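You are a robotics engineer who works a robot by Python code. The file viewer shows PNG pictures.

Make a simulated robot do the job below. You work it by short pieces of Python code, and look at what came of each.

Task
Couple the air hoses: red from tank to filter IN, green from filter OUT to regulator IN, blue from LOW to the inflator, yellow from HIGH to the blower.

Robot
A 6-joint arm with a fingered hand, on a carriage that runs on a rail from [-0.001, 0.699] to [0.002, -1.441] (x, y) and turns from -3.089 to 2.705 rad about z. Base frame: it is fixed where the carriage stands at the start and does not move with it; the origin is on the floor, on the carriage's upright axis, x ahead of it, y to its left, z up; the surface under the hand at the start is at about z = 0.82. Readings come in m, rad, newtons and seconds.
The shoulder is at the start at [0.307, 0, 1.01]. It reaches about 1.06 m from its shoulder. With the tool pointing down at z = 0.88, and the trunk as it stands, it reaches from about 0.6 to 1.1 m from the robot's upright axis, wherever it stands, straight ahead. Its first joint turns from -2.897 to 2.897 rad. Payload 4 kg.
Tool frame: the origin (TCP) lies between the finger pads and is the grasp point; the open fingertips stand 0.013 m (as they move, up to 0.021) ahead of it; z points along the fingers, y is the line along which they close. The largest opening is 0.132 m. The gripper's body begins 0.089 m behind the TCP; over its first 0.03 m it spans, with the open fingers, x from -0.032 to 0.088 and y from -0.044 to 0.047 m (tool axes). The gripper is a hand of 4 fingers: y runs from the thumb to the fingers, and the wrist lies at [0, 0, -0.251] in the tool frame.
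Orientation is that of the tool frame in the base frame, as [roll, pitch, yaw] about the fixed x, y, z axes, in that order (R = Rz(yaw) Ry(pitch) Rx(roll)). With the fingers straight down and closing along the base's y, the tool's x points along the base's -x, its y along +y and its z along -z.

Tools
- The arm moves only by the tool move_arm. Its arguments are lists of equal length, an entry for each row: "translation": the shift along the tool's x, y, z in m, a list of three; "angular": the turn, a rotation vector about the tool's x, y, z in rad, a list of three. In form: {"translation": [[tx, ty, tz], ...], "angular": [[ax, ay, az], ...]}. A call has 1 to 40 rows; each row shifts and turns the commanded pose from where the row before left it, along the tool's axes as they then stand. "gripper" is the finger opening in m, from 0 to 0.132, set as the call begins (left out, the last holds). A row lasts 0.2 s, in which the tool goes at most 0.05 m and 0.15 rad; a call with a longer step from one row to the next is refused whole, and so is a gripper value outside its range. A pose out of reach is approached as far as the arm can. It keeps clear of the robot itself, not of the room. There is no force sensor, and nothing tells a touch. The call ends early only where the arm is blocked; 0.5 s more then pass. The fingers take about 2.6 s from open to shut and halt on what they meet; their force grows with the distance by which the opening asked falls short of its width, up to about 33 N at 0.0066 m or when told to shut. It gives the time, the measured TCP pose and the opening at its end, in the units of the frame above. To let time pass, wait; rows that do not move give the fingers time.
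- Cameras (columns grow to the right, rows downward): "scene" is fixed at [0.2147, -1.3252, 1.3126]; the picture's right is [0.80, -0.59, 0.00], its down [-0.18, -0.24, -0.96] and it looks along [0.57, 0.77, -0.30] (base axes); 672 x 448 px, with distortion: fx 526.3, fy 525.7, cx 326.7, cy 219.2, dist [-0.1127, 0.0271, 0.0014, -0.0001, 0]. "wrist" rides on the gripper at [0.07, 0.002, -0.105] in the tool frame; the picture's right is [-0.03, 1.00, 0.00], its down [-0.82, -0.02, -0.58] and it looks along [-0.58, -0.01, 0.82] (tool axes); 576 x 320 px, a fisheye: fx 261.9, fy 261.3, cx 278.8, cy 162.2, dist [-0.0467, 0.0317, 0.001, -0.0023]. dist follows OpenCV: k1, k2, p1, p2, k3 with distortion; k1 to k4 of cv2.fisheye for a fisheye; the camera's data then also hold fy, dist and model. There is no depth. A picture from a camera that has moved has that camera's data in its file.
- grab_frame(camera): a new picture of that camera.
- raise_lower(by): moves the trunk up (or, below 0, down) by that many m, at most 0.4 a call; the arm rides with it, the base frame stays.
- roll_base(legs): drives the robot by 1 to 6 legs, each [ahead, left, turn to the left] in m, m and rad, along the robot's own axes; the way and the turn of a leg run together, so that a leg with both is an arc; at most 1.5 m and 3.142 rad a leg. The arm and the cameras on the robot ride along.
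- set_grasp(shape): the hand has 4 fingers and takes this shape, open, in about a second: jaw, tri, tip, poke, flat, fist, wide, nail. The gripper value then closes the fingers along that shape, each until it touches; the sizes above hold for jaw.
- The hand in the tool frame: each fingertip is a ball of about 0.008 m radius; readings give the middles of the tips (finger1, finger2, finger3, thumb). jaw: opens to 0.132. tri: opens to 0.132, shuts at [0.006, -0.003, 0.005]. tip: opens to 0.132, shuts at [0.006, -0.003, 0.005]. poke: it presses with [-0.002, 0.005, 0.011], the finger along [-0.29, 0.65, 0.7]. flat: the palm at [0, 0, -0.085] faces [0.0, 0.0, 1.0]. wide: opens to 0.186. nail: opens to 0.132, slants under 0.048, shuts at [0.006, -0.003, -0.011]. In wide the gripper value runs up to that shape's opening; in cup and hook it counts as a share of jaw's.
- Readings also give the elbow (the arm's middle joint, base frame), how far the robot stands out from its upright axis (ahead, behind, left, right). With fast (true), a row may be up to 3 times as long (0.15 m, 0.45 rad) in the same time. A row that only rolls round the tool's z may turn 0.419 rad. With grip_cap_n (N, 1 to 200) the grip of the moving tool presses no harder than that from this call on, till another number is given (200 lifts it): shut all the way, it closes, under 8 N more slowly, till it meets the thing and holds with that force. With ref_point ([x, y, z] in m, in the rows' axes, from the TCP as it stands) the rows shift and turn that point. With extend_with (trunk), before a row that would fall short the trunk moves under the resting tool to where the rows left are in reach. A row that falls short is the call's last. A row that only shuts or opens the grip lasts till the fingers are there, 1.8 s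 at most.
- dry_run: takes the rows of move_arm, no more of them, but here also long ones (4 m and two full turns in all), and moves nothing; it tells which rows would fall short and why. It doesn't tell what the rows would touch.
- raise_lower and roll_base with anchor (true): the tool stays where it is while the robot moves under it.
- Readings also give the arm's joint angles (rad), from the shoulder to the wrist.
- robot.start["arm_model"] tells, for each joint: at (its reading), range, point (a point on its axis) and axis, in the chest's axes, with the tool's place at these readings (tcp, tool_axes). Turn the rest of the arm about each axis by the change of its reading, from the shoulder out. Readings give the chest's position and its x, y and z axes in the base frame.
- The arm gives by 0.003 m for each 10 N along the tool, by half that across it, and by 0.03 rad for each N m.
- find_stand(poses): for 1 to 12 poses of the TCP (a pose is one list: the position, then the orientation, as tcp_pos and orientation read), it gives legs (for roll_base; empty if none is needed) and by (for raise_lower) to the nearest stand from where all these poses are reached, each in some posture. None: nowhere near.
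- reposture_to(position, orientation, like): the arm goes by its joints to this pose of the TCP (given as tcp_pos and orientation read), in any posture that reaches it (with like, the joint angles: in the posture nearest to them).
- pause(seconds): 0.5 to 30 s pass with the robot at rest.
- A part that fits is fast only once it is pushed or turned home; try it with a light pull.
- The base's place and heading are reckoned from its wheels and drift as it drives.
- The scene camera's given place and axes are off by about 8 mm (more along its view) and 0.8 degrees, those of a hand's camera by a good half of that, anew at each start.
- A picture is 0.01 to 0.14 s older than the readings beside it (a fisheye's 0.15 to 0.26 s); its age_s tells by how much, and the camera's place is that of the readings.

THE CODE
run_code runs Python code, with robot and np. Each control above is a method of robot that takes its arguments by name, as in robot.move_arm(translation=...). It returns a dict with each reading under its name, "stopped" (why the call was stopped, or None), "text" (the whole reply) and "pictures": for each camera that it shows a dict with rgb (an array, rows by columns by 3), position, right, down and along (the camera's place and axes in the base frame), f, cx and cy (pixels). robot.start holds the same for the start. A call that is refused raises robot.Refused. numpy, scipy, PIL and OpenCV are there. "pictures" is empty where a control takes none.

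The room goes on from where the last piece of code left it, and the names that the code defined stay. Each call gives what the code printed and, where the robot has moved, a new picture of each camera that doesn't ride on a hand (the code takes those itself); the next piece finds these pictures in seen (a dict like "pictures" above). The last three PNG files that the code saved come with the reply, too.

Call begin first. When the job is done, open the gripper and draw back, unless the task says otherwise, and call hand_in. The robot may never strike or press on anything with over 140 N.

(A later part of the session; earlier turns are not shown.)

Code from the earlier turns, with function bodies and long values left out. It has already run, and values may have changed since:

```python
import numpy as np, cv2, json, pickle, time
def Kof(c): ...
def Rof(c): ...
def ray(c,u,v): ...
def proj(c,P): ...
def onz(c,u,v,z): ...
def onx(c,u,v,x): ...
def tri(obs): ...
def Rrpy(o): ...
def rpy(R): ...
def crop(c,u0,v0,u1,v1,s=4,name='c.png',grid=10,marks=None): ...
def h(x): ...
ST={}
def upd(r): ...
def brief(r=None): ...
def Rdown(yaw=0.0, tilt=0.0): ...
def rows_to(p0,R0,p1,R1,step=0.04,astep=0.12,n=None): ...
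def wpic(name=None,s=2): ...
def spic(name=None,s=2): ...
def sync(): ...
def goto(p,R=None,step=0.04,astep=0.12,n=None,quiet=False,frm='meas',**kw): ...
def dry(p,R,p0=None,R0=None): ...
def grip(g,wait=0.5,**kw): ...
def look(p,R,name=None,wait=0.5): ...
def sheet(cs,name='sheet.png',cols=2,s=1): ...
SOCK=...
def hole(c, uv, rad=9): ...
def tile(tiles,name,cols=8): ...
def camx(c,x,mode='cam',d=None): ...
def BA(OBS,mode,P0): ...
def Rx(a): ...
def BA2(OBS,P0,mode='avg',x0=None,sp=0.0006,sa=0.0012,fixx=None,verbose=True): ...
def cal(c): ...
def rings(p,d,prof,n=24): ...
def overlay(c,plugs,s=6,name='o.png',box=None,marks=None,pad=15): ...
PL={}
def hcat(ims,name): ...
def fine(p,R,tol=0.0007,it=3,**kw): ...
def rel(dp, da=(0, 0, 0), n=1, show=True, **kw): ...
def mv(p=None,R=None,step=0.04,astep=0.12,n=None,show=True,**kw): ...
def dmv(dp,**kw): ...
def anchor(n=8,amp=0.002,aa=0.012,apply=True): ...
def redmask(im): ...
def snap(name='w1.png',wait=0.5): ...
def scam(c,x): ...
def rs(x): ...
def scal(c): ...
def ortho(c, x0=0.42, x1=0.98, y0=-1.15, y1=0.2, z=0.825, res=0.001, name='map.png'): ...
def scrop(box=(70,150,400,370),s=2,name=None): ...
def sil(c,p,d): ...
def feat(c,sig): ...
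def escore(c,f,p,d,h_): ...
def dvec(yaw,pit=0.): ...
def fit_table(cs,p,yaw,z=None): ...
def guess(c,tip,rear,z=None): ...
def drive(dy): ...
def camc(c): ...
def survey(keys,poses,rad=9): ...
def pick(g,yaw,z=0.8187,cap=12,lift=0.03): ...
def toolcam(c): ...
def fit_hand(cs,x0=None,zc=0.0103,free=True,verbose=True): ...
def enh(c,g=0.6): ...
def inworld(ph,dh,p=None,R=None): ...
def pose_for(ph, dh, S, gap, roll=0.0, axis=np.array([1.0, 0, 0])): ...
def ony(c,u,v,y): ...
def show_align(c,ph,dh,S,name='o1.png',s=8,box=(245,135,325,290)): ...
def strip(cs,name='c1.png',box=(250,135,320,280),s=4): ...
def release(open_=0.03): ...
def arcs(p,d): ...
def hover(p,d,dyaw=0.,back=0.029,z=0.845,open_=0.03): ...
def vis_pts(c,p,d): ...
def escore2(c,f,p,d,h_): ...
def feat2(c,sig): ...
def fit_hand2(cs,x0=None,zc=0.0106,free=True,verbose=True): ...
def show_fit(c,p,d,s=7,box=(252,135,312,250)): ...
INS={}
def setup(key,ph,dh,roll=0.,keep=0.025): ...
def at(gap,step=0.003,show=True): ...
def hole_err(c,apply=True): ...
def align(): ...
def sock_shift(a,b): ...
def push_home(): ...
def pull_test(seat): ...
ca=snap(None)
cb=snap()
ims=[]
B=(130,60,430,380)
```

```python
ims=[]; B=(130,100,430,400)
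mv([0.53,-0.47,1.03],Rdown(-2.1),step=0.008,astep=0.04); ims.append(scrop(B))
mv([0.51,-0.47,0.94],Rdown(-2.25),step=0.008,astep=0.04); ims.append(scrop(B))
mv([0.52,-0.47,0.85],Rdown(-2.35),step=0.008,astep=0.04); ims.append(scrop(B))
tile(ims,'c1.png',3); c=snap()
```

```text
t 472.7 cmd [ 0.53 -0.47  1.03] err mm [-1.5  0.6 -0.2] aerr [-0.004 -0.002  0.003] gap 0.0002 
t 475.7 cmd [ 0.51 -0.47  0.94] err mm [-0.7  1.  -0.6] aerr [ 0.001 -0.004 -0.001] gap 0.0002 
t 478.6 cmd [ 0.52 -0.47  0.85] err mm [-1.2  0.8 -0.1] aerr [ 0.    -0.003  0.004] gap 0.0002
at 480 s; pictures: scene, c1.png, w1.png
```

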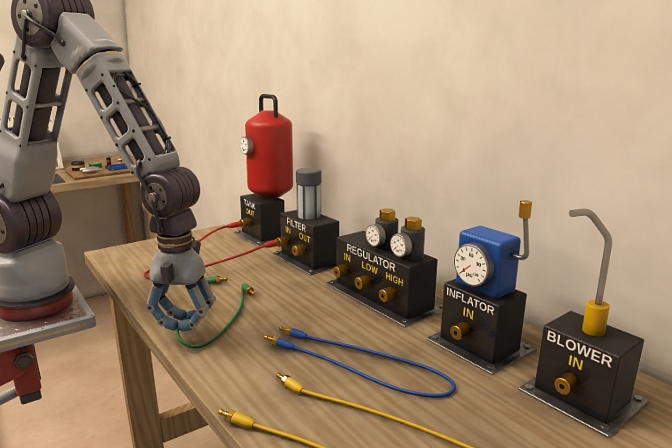

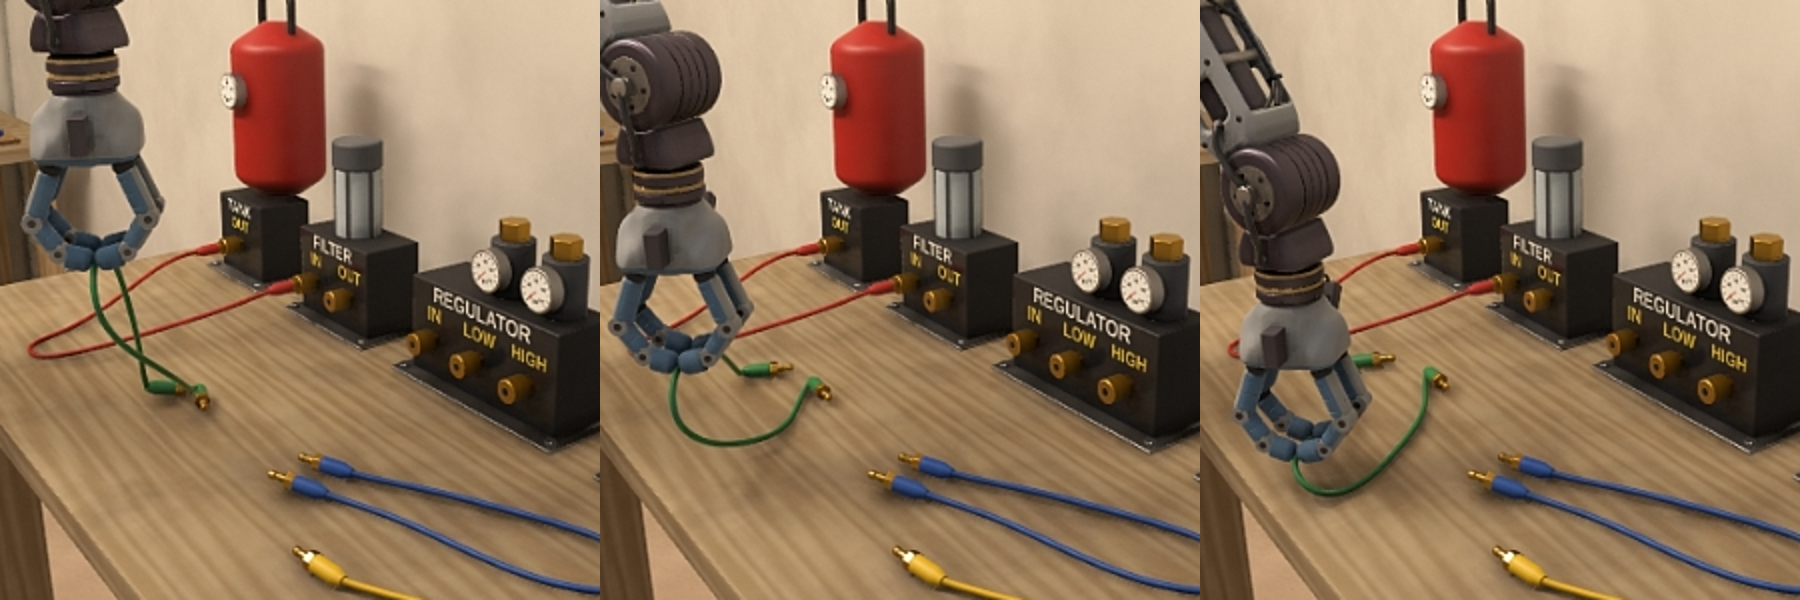

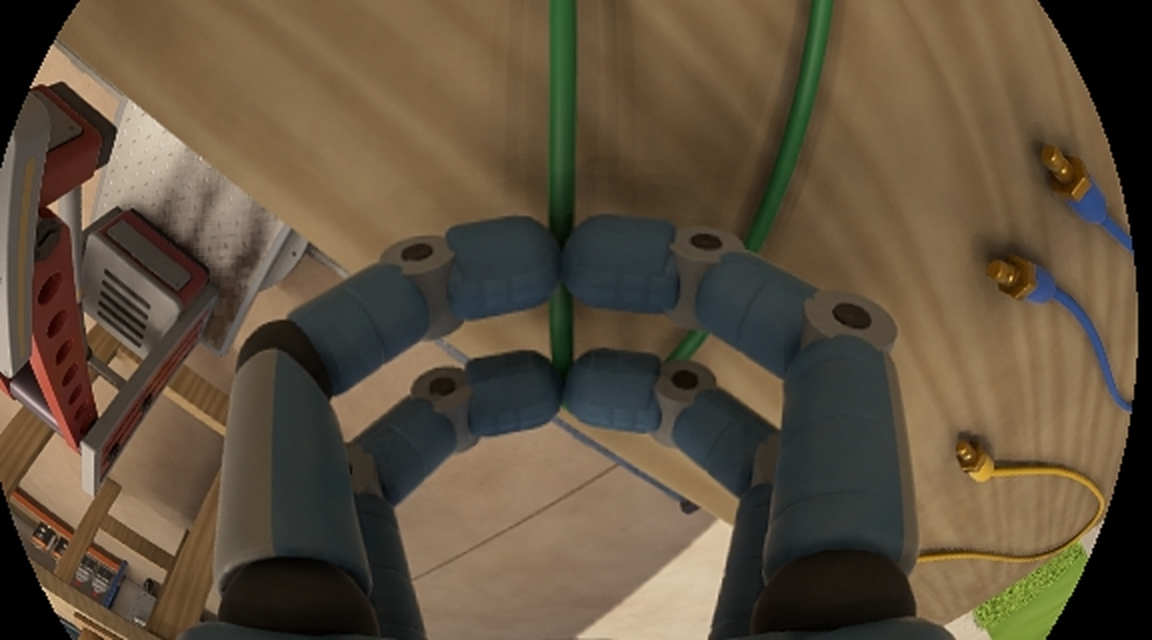

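```python
mv([0.525,-0.44,0.84],Rdown(-2.85),step=0.006,astep=0.03); a=scrop((130,100,430,400))
mv([0.525,-0.44,0.821],step=0.006); grip(0.03,wait=0.8)
mv([0.525,-0.44,0.87],step=0.012); b=scrop((130,100,430,400)); tile([a,b],'c1.png',2)
mv([0.60,-0.42,0.98],Rdown(-1.5),astep=0.14); upd(robot.set_grasp(shape='jaw')); mv([0.68,-0.40,1.0],Rdown(0),astep=0.14); c=snap()
```

```text
t 483.4 cmd [ 0.525 -0.44   0.84 ] err mm [-1.6  0.5  0.5] aerr [-0.002 -0.005 -0.001] gap 0.0002 
t 484.9 cmd [ 0.525 -0.44   0.821] err mm [-1.1  2.   0.5] aerr [-0.001 -0.006  0.002] gap 0.0002 
gap 0.0304 [[0.0176, 0.0231, -0.0108], [-0.0175, 0.023, -0.0108], [-0.0182, -0.0234, -0.0094], [0.0186, -0.0224, -0.0115]]
t 488.4 cmd [ 0.525 -0.44   0.87 ] err mm [-0.2 -0.1  0.8] aerr [-0.002 -0.003  0.   ] gap 0.0304 
t 490.8 cmd [ 0.6  -0.42  0.98] err mm [-1.7 -0.8 -1.9] aerr [-0.001  0.001 -0.002] gap 0.0304 
t 494.5 cmd [ 0.68 -0.4   1.  ] err mm [-2.   1.  -1.1] aerr [-0.001  0.002 -0.   ] gap 0.1313
at 495 s; pictures: scene, c1.png, w1.png
```

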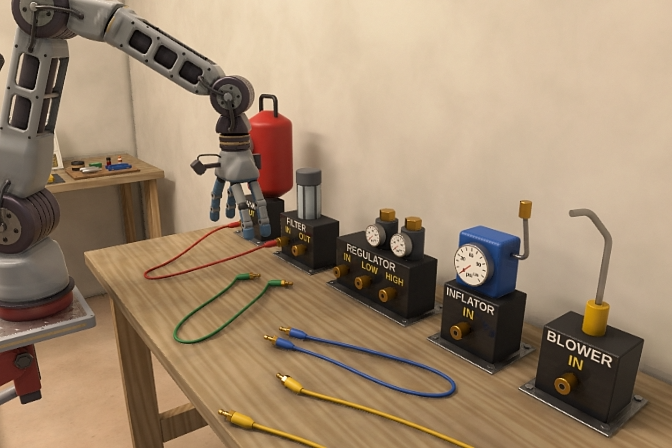

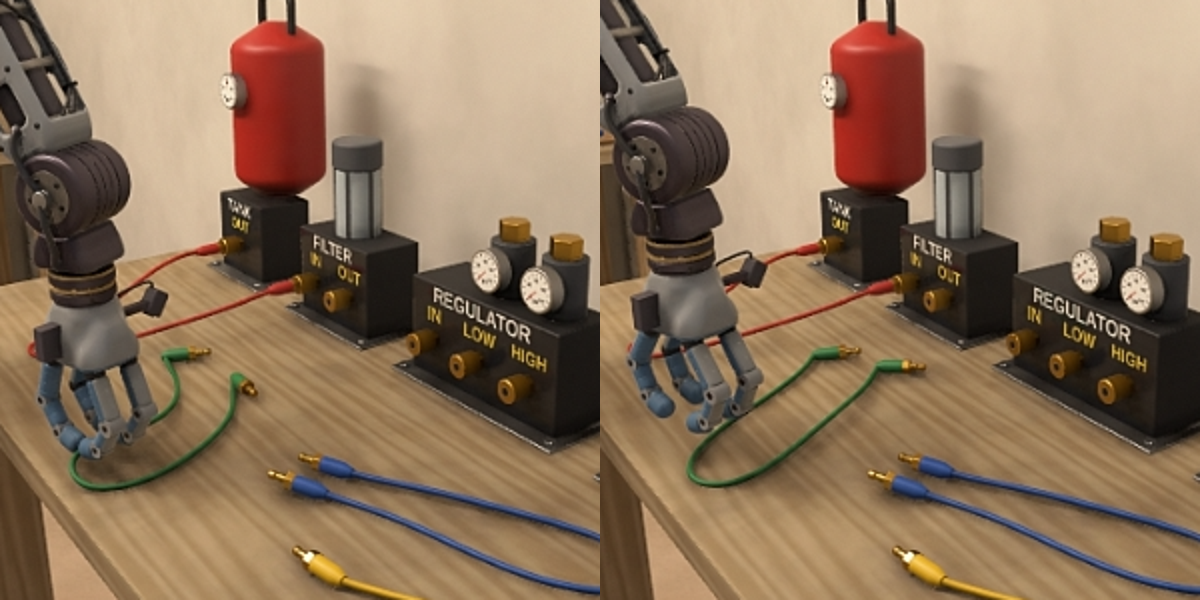

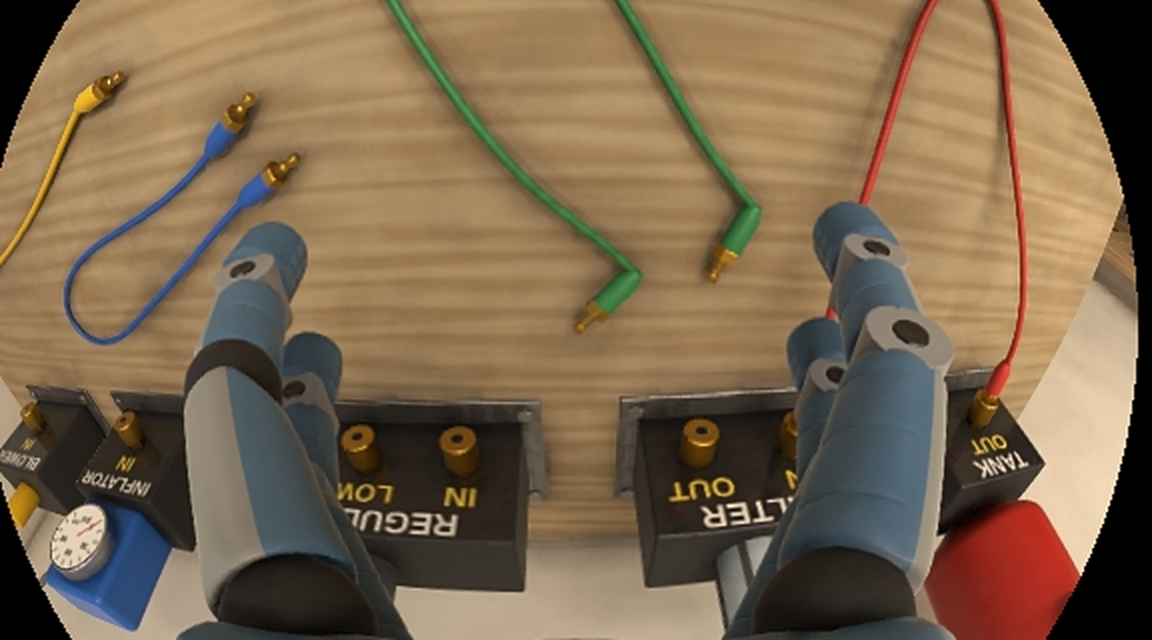

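```python
cc=camc(c)
PL['greenA']=fit_table(cc,*guess(cc,(355.5,138),(377,103)))
PL['greenB']=fit_table(cc,*guess(cc,(289,164),(318.5,135)))
SOCK['HIGH']=np.array([0.869,-0.627,0.870])
cs=survey(['fOUT','rIN','LOW'],[([0.77,-0.33,0.92],Rdown(0.2)),([0.79,-0.36,0.91],Rdown(0.5)),([0.76,-0.39,0.93],Rdown(0,0.2)),([0.79,-0.44,0.90],Rdown(-0.4)),([0.79,-0.51,0.89],Rdown(0)),([0.78,-0.54,0.90],Rdown(0.35))])
sheet(cs)
```

```text
plug hexfront [ 0.7559 -0.2995  0.8288] yaw -0.422 score 0.612
plug hexfront [ 0.7947 -0.3805  0.8288] yaw -0.721 score 0.611
[(129, 'fOUT'), (129, 'LOW'), (130, 'fOUT'), (130, 'LOW'), (131, 'fOUT'), (131, 'rIN'), (132, 'fOUT'), (132, 'rIN'), (132, 'LOW'), (133, 'fOUT'), (133, 'rIN'), (133, 'LOW'), (134, 'rIN'), (134, 'LOW')]
avg cost 3.8844878545803696 rms px 0.05625280401674883 x [0. 0. 0. 0. 0. 0.] sd [0.004 0.004 0.004 0.008 0.008 0.008]
   LOW [ 0.8682 -0.5499  0.8695] [0.7 0.5 0.6]
   fOUT [ 0.8673 -0.3076  0.8697] [0.9 0.6 0.8]
   rIN [ 0.8681 -0.4746  0.8695] [0.7 0.3 0.6]
LOW moved mm [-1.1  1.5  0.1]
fOUT moved mm [-0.8 -0.  -0.8]
rIN moved mm [-0.6  0.6 -0.2]
at 505 s; pictures: scene, sheet.png
```

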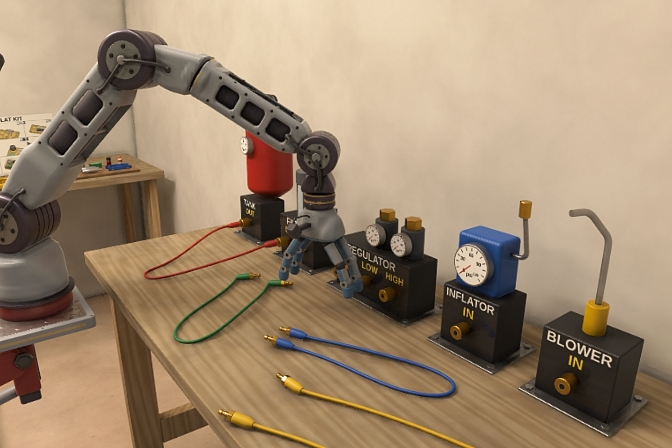

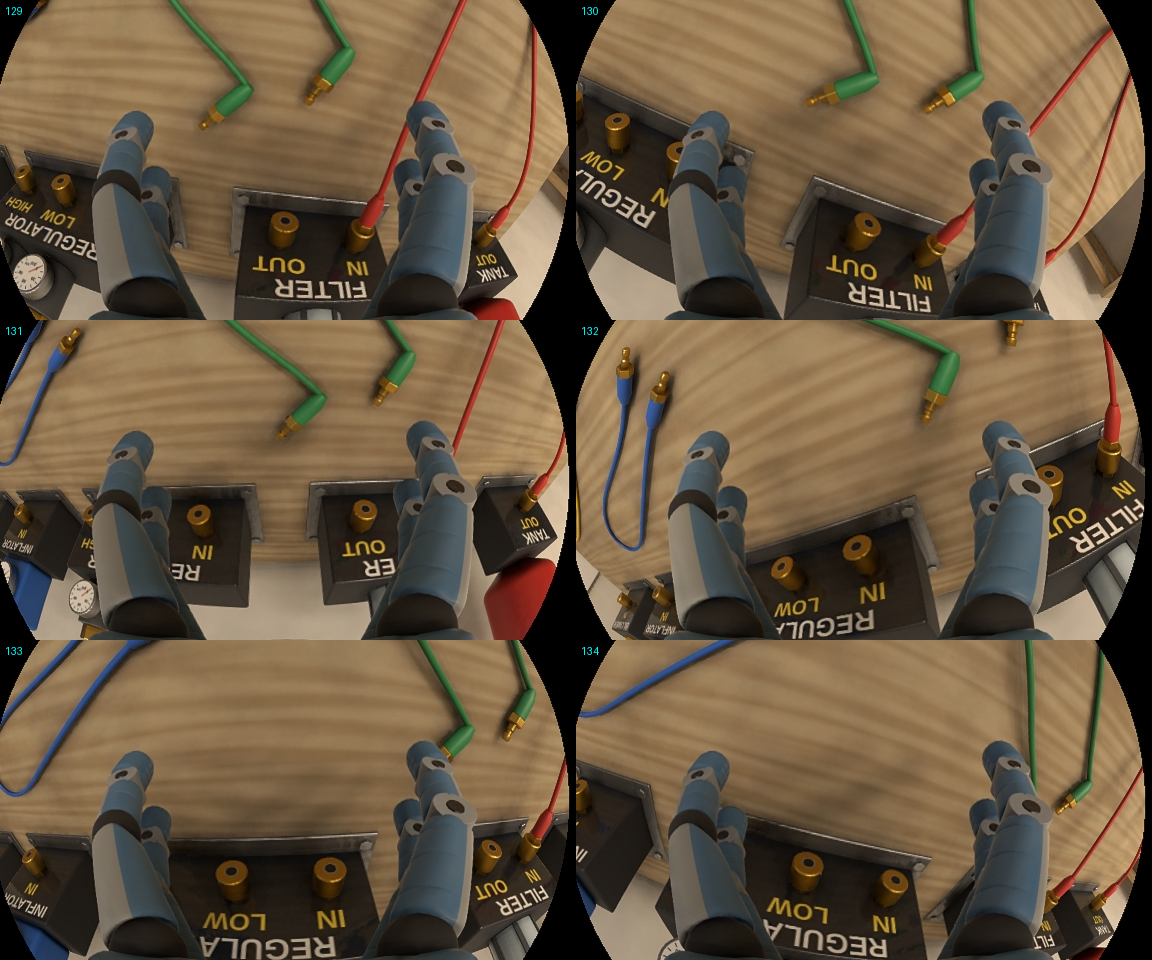

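```python
def hover_k(p,d,yaw,lat,open_,z=0.845,ahead=0.011):
    piv=p-0.04*d; a=dvec(yaw); l=dvec(yaw+np.pi/2); g=piv+ahead*a+lat*l
    mv([g[0],g[1],max(ST['cp'][2],0.88)],Rdown(yaw),gripper=open_,show=False); upd(robot.pause(seconds=1.5))
    mv([g[0],g[1],z],step=0.015,show=False); anchor(6); mv([g[0],g[1],z],Rdown(yaw),show=False)
    c=snap('w1.png'); cc=camc(c); p,d=fit_table(cc,p,np.arctan2(d[1],d[0])); 
    piv=p-0.04*d; g=piv+ahead*a+lat*l
    return p,d,g
mv([0.74,-0.33,0.93],Rdown(0)); upd(robot.set_grasp(shape='nail'))
p,d,g=hover_k(*PL['greenA'],0.0,-0.007,0.036)
mv([g[0],g[1],0.83],step=0.008); c=snap('w1.png')
```

```text
t 506.6 cmd [ 0.74 -0.33  0.93] err mm [-1.4 -1.7 -2. ] aerr [-0.005  0.001  0.002] gap 0.1313 
anchor mean mm [-0.86  0.36 -1.2 ] rad [-0.0016  0.0018 -0.0051] sd [0.26 0.47 0.48] [0.0008 0.0011 0.0021]
plug hexfront [ 0.7582 -0.2982  0.8288] yaw -0.437 score 0.603
t 516.2 cmd [ 0.733  -0.2883  0.83  ] err mm [ 1.3 -0.4 -0.3] aerr [-0.002  0.001  0.003] gap 0.0361
at 517 s; pictures: scene, w1.png
```

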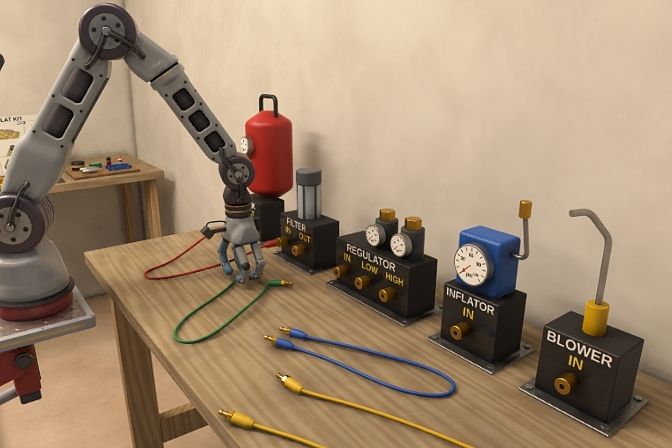

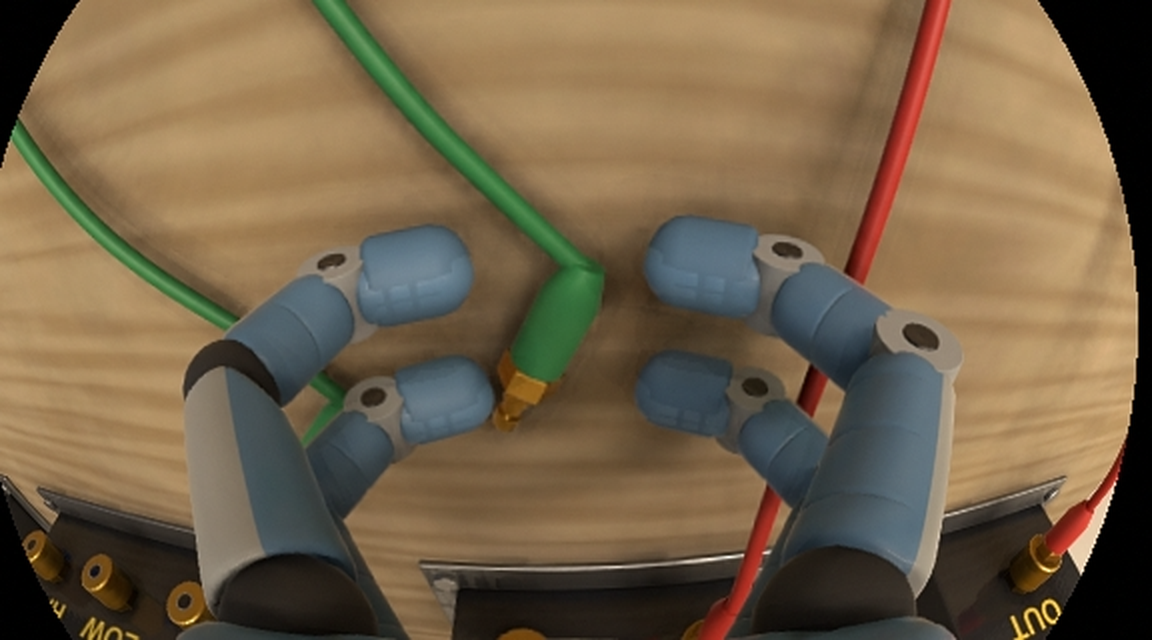

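```python
g[1]-=0.002; g[0]-=0.001
c0,c1,c2=pick(g,0.0)
ph,dh,xh=fit_hand2(c2); show_fit(c2,ph,dh).save('o1.png')
```

```text
t 517.9 cmd [ 0.732  -0.2903  0.8187] err mm [ 1.  -0.3  0.7] aerr [-0.002  0.001  0.003] gap 0.0361 
gap 0.0085 [[0.0181, 0.0078, -0.01], [-0.0182, 0.014, -0.011], [-0.0179, -0.0142, -0.0112], [0.0175, -0.0121, -0.0096]]
gap 0.0079 [[0.0176, 0.0074, -0.0103], [-0.0177, 0.0139, -0.0119], [-0.0179, -0.0142, -0.0112], [0.0181, -0.0124, -0.0115]]
t 525.0 cmd [ 0.732  -0.2903  0.8487] err mm [-0.4 -1.3 -0.8] aerr [ 0.004 -0.003  0.006] gap 0.0079 
in hand: hexfront mm [29.9  0.6 10.7] tip [47.9  0.5 10.8] yaw -0.007 pitch 0.007 score 0.613
at 526 s; pictures: scene, w1.png, c1.png, o1.png
```

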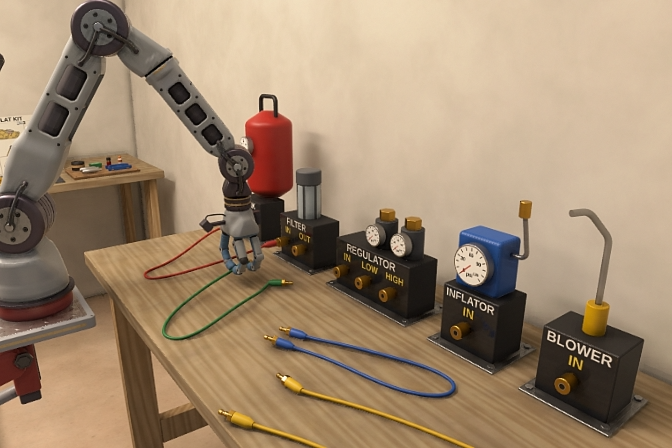

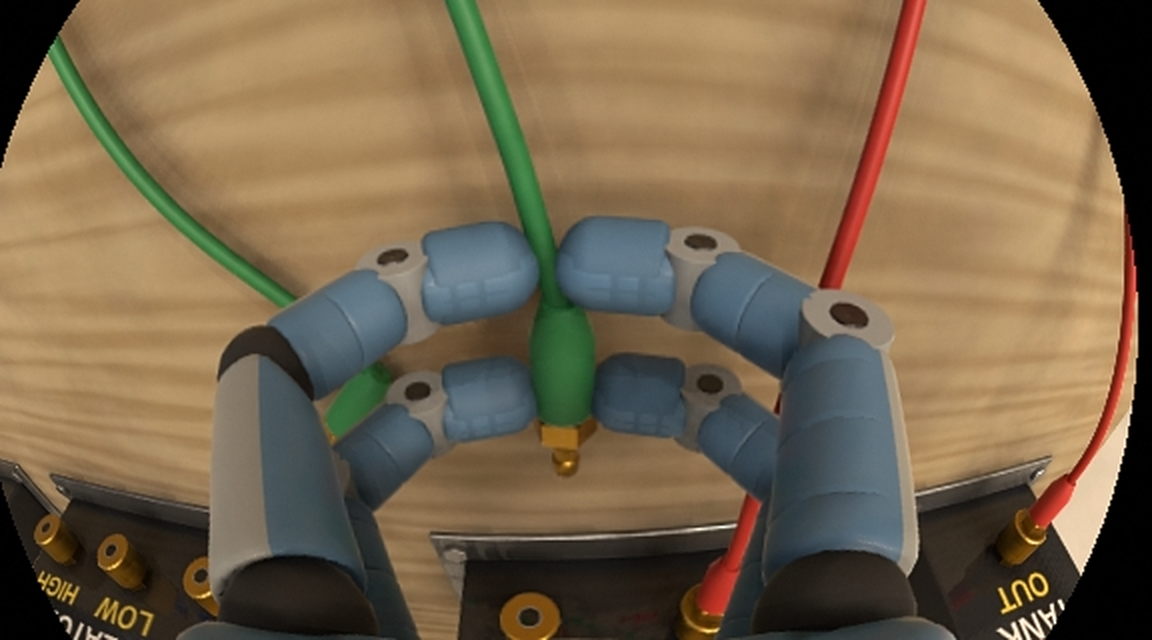

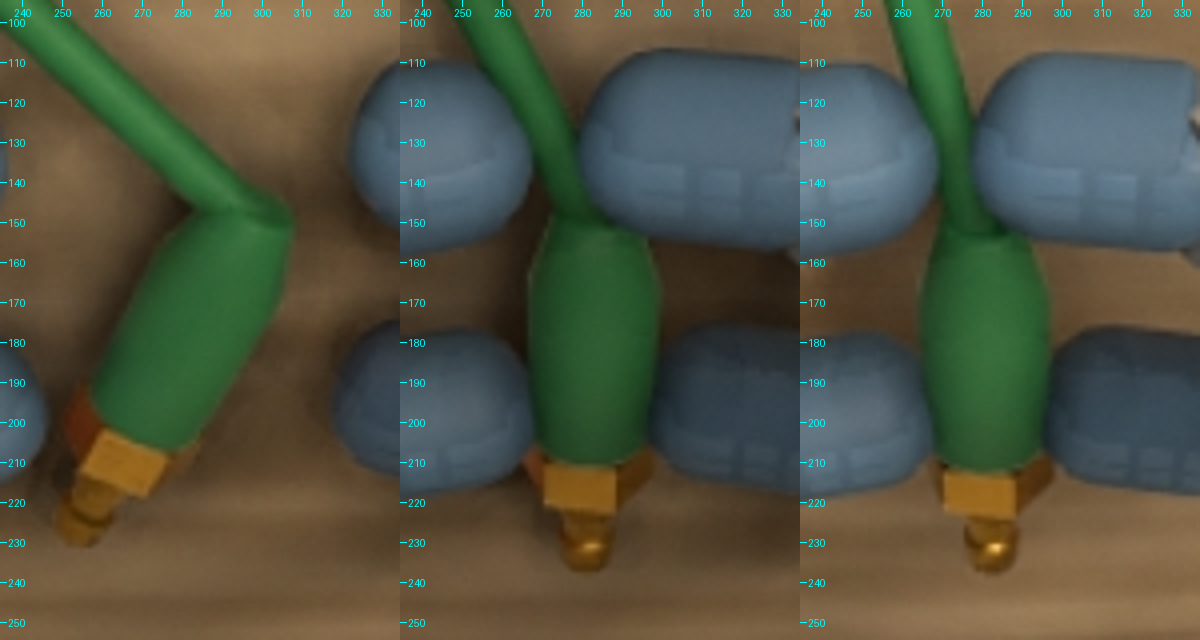

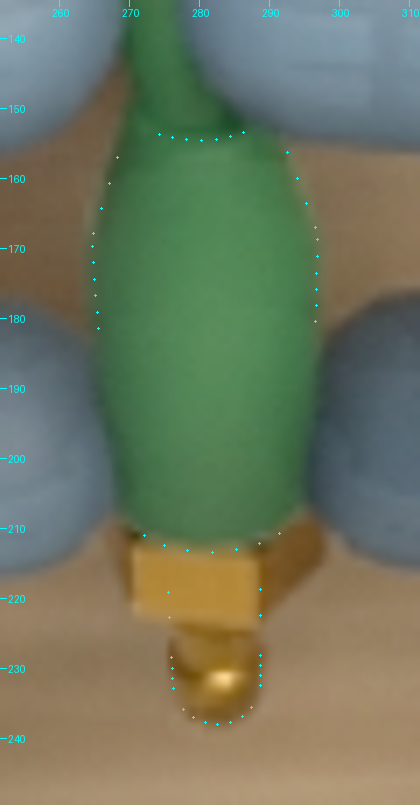

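```python
mv([0.775,-0.3076,0.86],Rdown(0),step=0.008); c3=snap('w2.png')
ph,dh,xh=fit_hand2(c3,xh); show_fit(c3,ph,dh).save('o1.png')
setup('fOUT',ph,dh)
c=align()
```

```text
t 527.3 cmd [ 0.775  -0.3076  0.86  ] err mm [-0.9 -1.2  0. ] aerr [ 0.005 -0.001  0.006] gap 0.0077 
in hand: hexfront mm [30.1  0.7 10.6] tip [48.1  0.8 10.7] yaw 0.008 pitch 0.004 score 0.608
anchor mean mm [0.45 0.26 0.22] rad [ 0.0034 -0.0039  0.0048] sd [0.57 0.37 0.87] [0.0011 0.0007 0.0017]
hole px [285.2974 255.2385] expected [284.0145 253.6807] area 175.625 -> mm [0.   0.8  1.27]
t 534.9 cmd [ 0.8072 -0.3081  0.859 ] err mm [ 0.5 -2.1 -0.9] aerr [-0.002  0.002 -0.005] gap 0.0077 
hole px [286.614 248.15 ] expected [283.6714 246.6304] area 194.875 -> mm [0.   1.79 1.25]
t 536.0 cmd [ 0.8092 -0.3063  0.8599] err mm [ 0.3 -1.2 -1.3] aerr [-0.002  0.001 -0.005] gap 0.0077 
no hole
at 537 s; pictures: scene, w2.png, o1.png, w1.png
```

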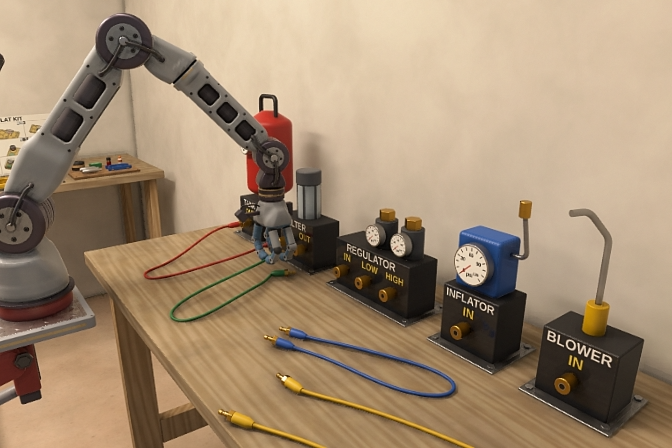

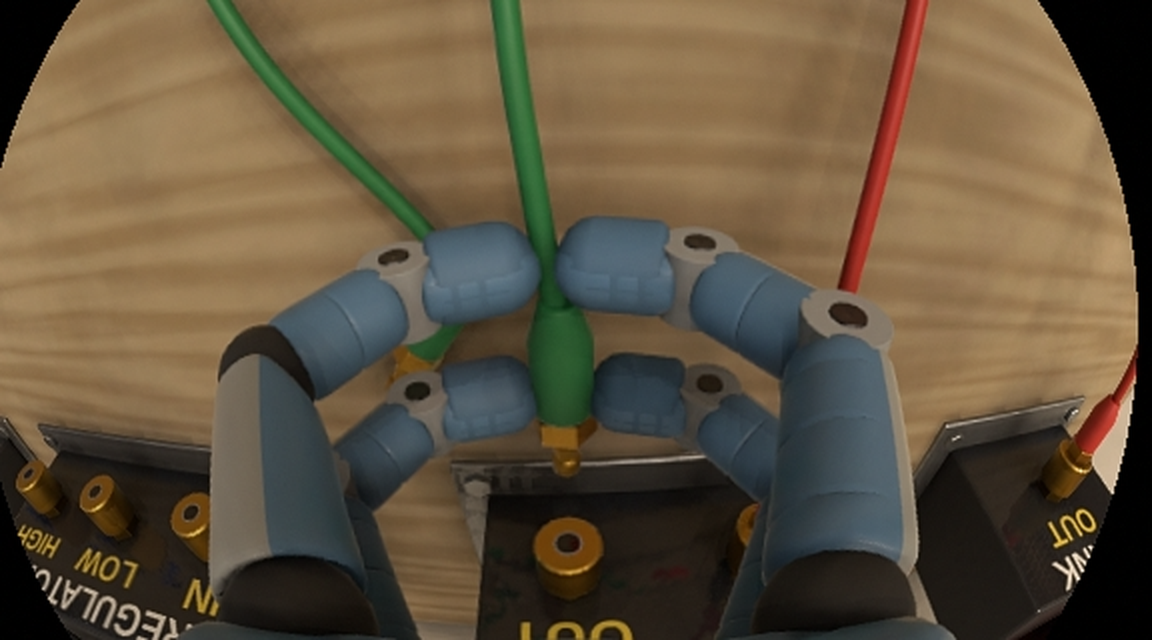

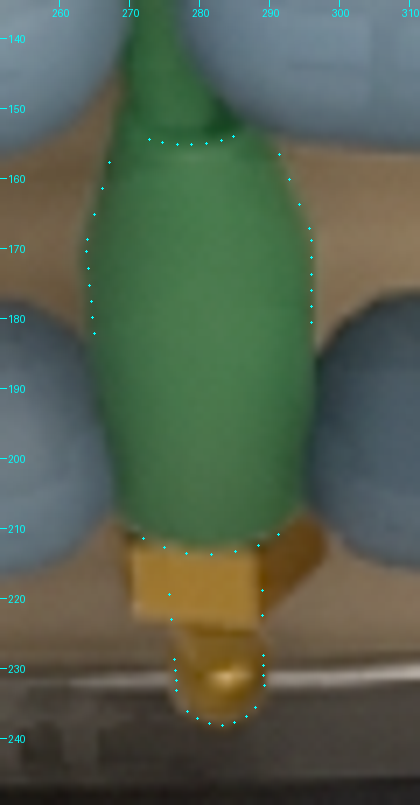

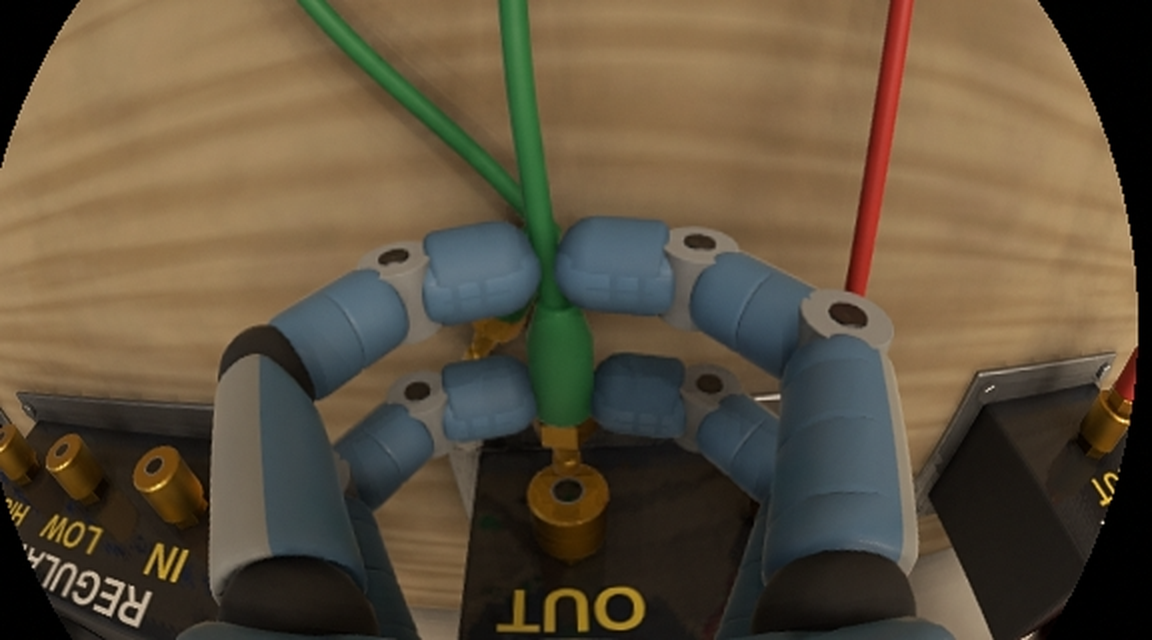

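```python
cs=[c]
for gap in [0.003,-0.002,-0.006]: at(gap); cs.append(snap(None))
strip(cs,s=5)
```

```text
t 537.6 cmd [ 0.8162 -0.3063  0.8599] err mm [ 0.1 -1.2 -1.6] aerr [-0.002  0.001 -0.005] gap 0.0075 
t 538.8 cmd [ 0.8212 -0.3063  0.8599] err mm [-0.3 -0.4 -2. ] aerr [-0.002  0.001 -0.005] gap 0.0075 
t 540.3 cmd [ 0.8252 -0.3063  0.8599] err mm [ 0.7 -1.1 -1.3] aerr [-0.002  0.001 -0.005] gap 0.0075
at 541 s; pictures: scene, c1.png
```

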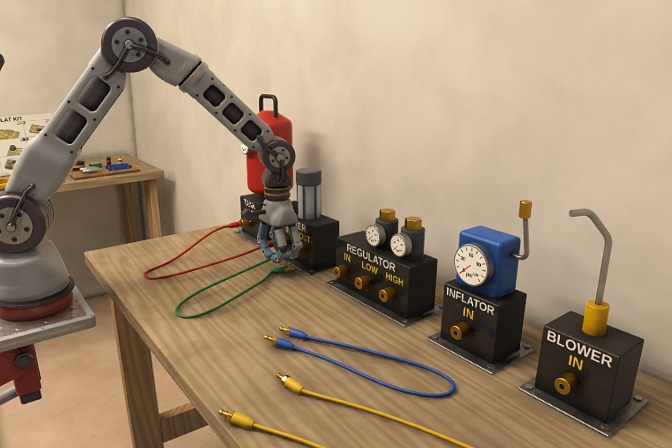

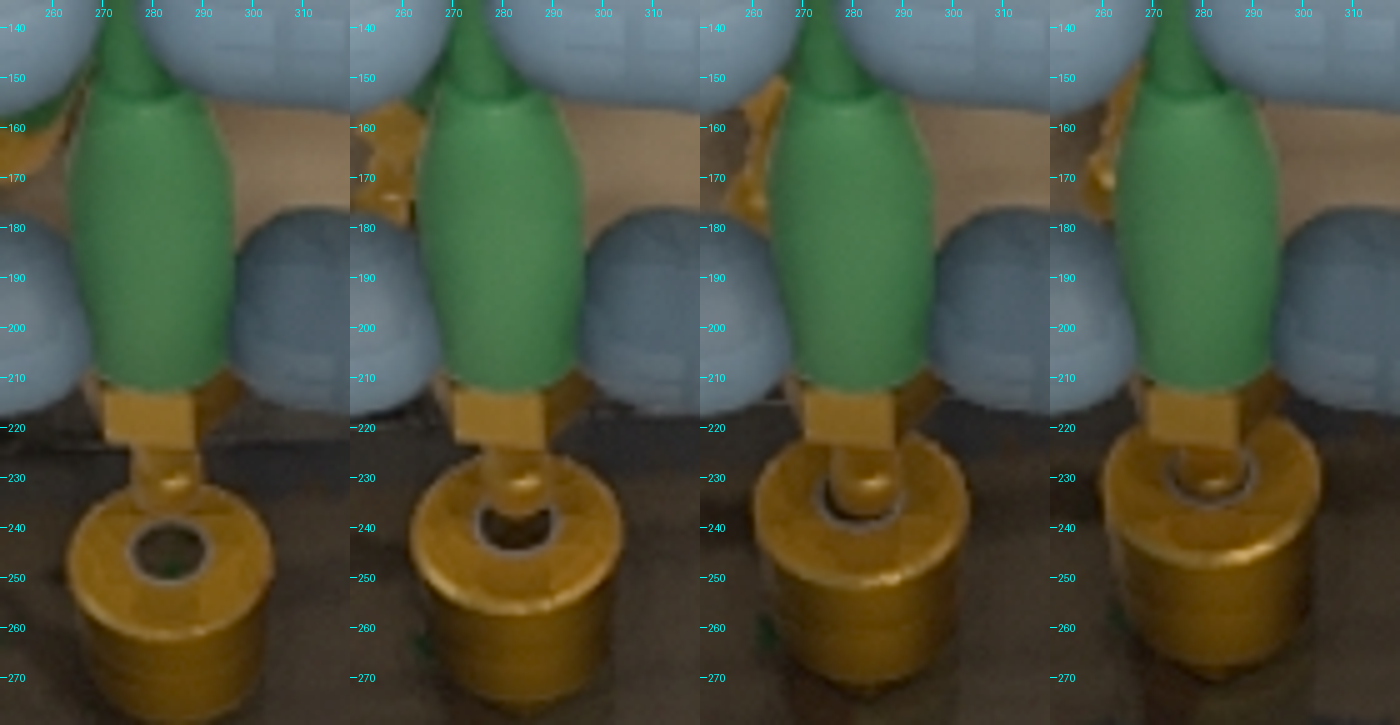

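```python
cs=push_home()
```

```text
t 541.8 cmd [ 0.8282 -0.3063  0.8599] err mm [-0.5 -1.2 -0.6] aerr [-0.002  0.001 -0.005] gap 0.0058 
t 542.4 cmd [ 0.8312 -0.3063  0.8599] err mm [-0.9 -0.4 -1.3] aerr [-0.002  0.001 -0.005] gap 0.0057 
t 543.0 cmd [ 0.8342 -0.3063  0.8599] err mm [-0.8  0.4  0.6] aerr [-0.002  0.002 -0.005] gap 0.0052 
gap 0.0046 [[0.0183, 0.0061, -0.0114], [-0.0179, 0.011, -0.0109], [-0.0177, -0.0125, -0.0106], [0.0178, -0.0102, -0.0099]]
t 545.3 cmd [ 0.8372 -0.3063  0.8599] err mm [-3.7 -1.1 -1.4] aerr [ 0.003  0.004 -0.005] gap 0.0046 
    socket shift px [-0.0988 -1.1617]
t 546.4 cmd [ 0.8392 -0.3063  0.8599] err mm [-3.6 -0.2 -2. ] aerr [ 0.004  0.003 -0.008] gap 0.0046 
    socket shift px [-0.158  -0.2535]
t 547.4 cmd [ 0.8412 -0.3063  0.8599] err mm [-6.4 -1.  -1.2] aerr [ 0.004  0.003 -0.008] gap 0.0046 
    socket shift px [ 0.3377 -0.9082]
t 548.4 cmd [ 0.8432 -0.3063  0.8599] err mm [-4.5 -1.3 -0.3] aerr [ 0.002  0.001 -0.006] gap 0.0046 
    socket shift px [-0.7607 -3.6449]
t 549.4 cmd [ 0.8447 -0.3063  0.8599] err mm [-5.7 -1.3 -0.7] aerr [ 0.002  0.003 -0.006] gap 0.0046 
    socket shift px [-0.0497  0.2134]
seat gap est -0.019832319335488156
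at 550 s; pictures: scene, c1.png
```

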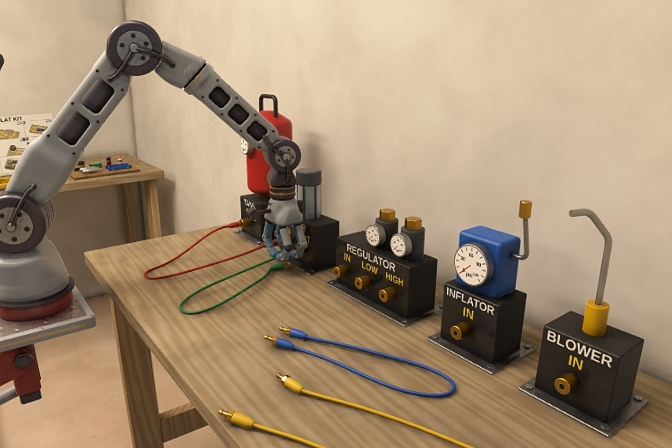

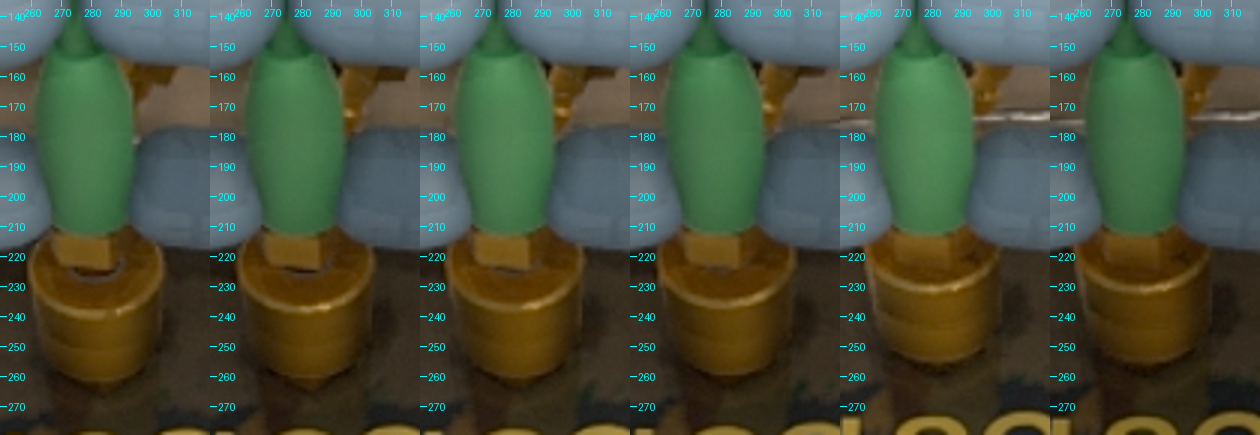

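```python
pull_test(INS['seat']); release()
mv([0.78,-0.37,0.93],Rdown(0.6),gripper=0.046); c=snap('w1.png')
sc=spic(); crop(sc,160,210,360,350,s=5,name='c1.png',grid=0)
```

```text
t 550.5 cmd [ 0.839  -0.3063  0.8599] err mm [-0.7 -1.3 -0.5] aerr [ 0.003 -0.001 -0.005] gap 0.0039 
t 551.7 cmd [ 0.836  -0.3063  0.8599] err mm [ 1.4 -0.2 -1.4] aerr [-0.003 -0.001 -0.002] gap 0.0039 
t 552.9 cmd [ 0.839  -0.3063  0.8599] err mm [-1.4 -0.3 -1.5] aerr [-0.001  0.001 -0.002] gap 0.0039 
shift on pull [ 0.0798 -0.1703] back [ 0.3336 -1.1298]
gap 0.0294 [[0.0179, 0.023, -0.0111], [-0.0172, 0.0227, -0.011], [-0.0185, -0.0228, -0.0117], [0.0189, -0.023, -0.0112]]
t 559.9 cmd [ 0.78 -0.37  0.93] err mm [ 0.3  0.3 -0.8] aerr [-0.001  0.    -0.002] gap 0.0475
at 560 s; pictures: scene, c2.png, w1.png, c1.png
```

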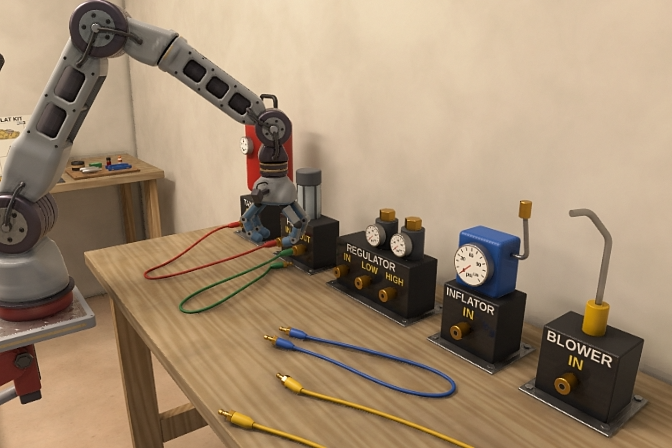

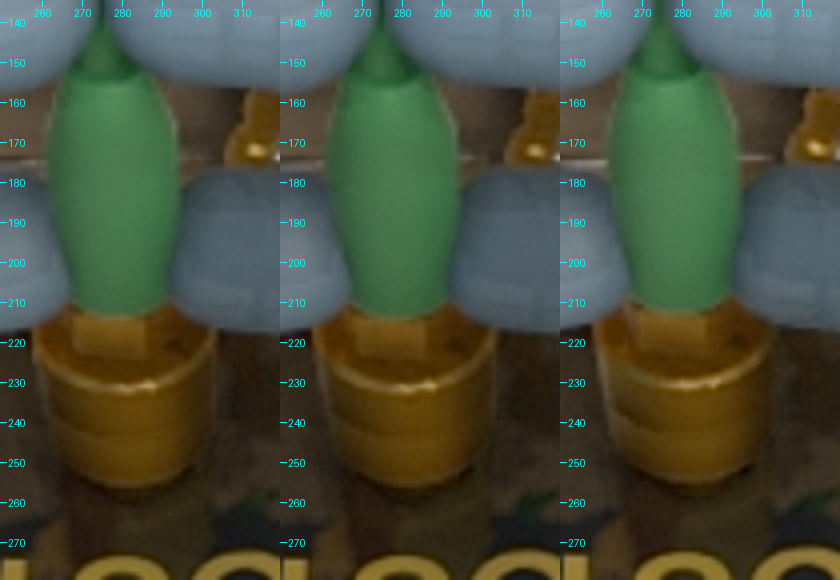

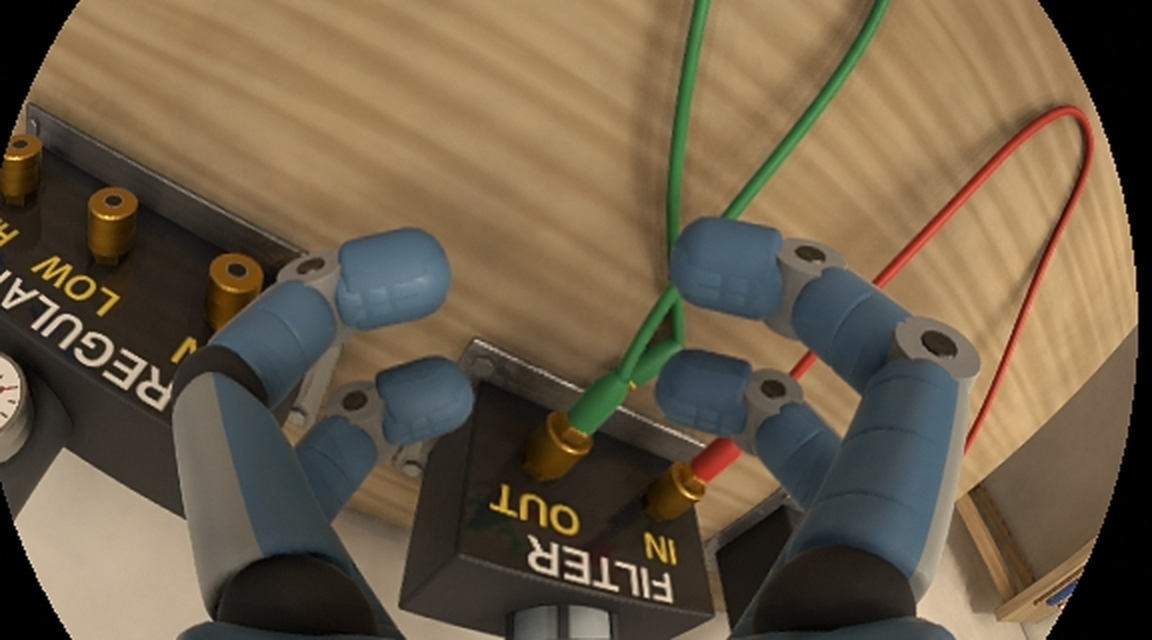

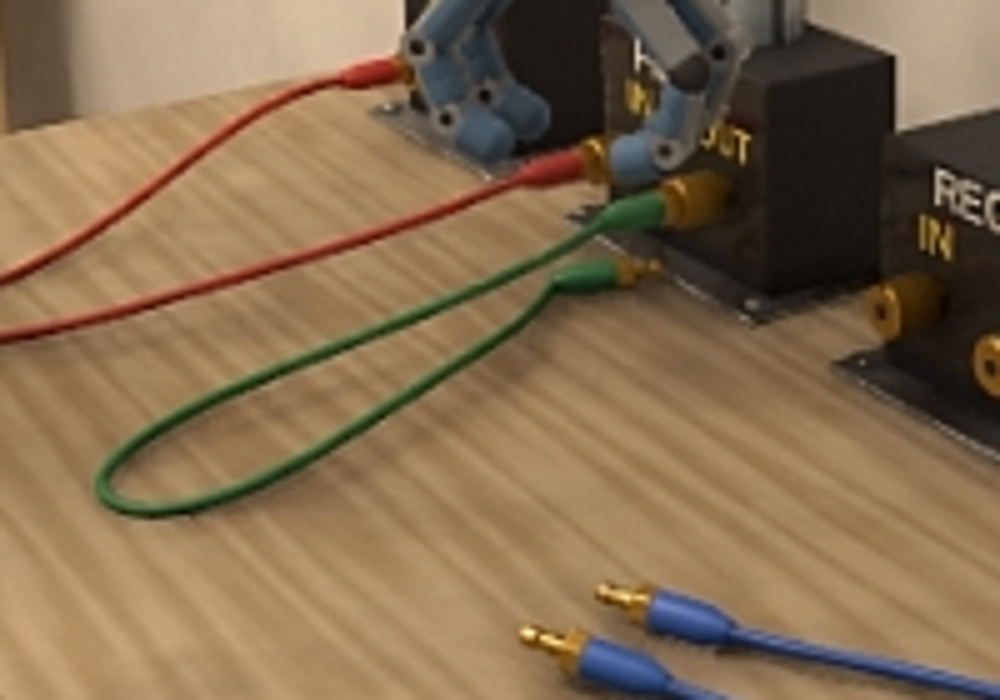

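```python
mv([0.74,-0.37,0.95],Rdown(0.3)); upd(robot.set_grasp(shape='jaw'))
mv([0.72,-0.30,0.95],Rdown(0.0)); ca=snap('w1.png')
mv([0.72,-0.42,0.93],Rdown(0.9)); cb=snap('w2.png')
mv([0.70,-0.40,0.96],Rdown(0.0)); cd=snap('w3.png')
```

```text
t 561.4 cmd [ 0.74 -0.37  0.95] err mm [ 0.5 -0.7 -0.5] aerr [-0.001 -0.005 -0.   ] gap 0.0475 
t 563.4 cmd [ 0.72 -0.3   0.95] err mm [ 0.  -0.3  0.8] aerr [-0.002  0.002 -0.005] gap 0.1319 
t 565.7 cmd [ 0.72 -0.42  0.93] err mm [1.1 6.7 2.2] aerr [-0.006  0.012 -0.054] gap 0.1319 
t 568.2 cmd [ 0.7  -0.4   0.96] err mm [1.5 8.1 0.8] aerr [-0.011  0.011 -0.061] gap 0.1319
at 569 s; pictures: scene, w1.png, w2.png, w3.png
```

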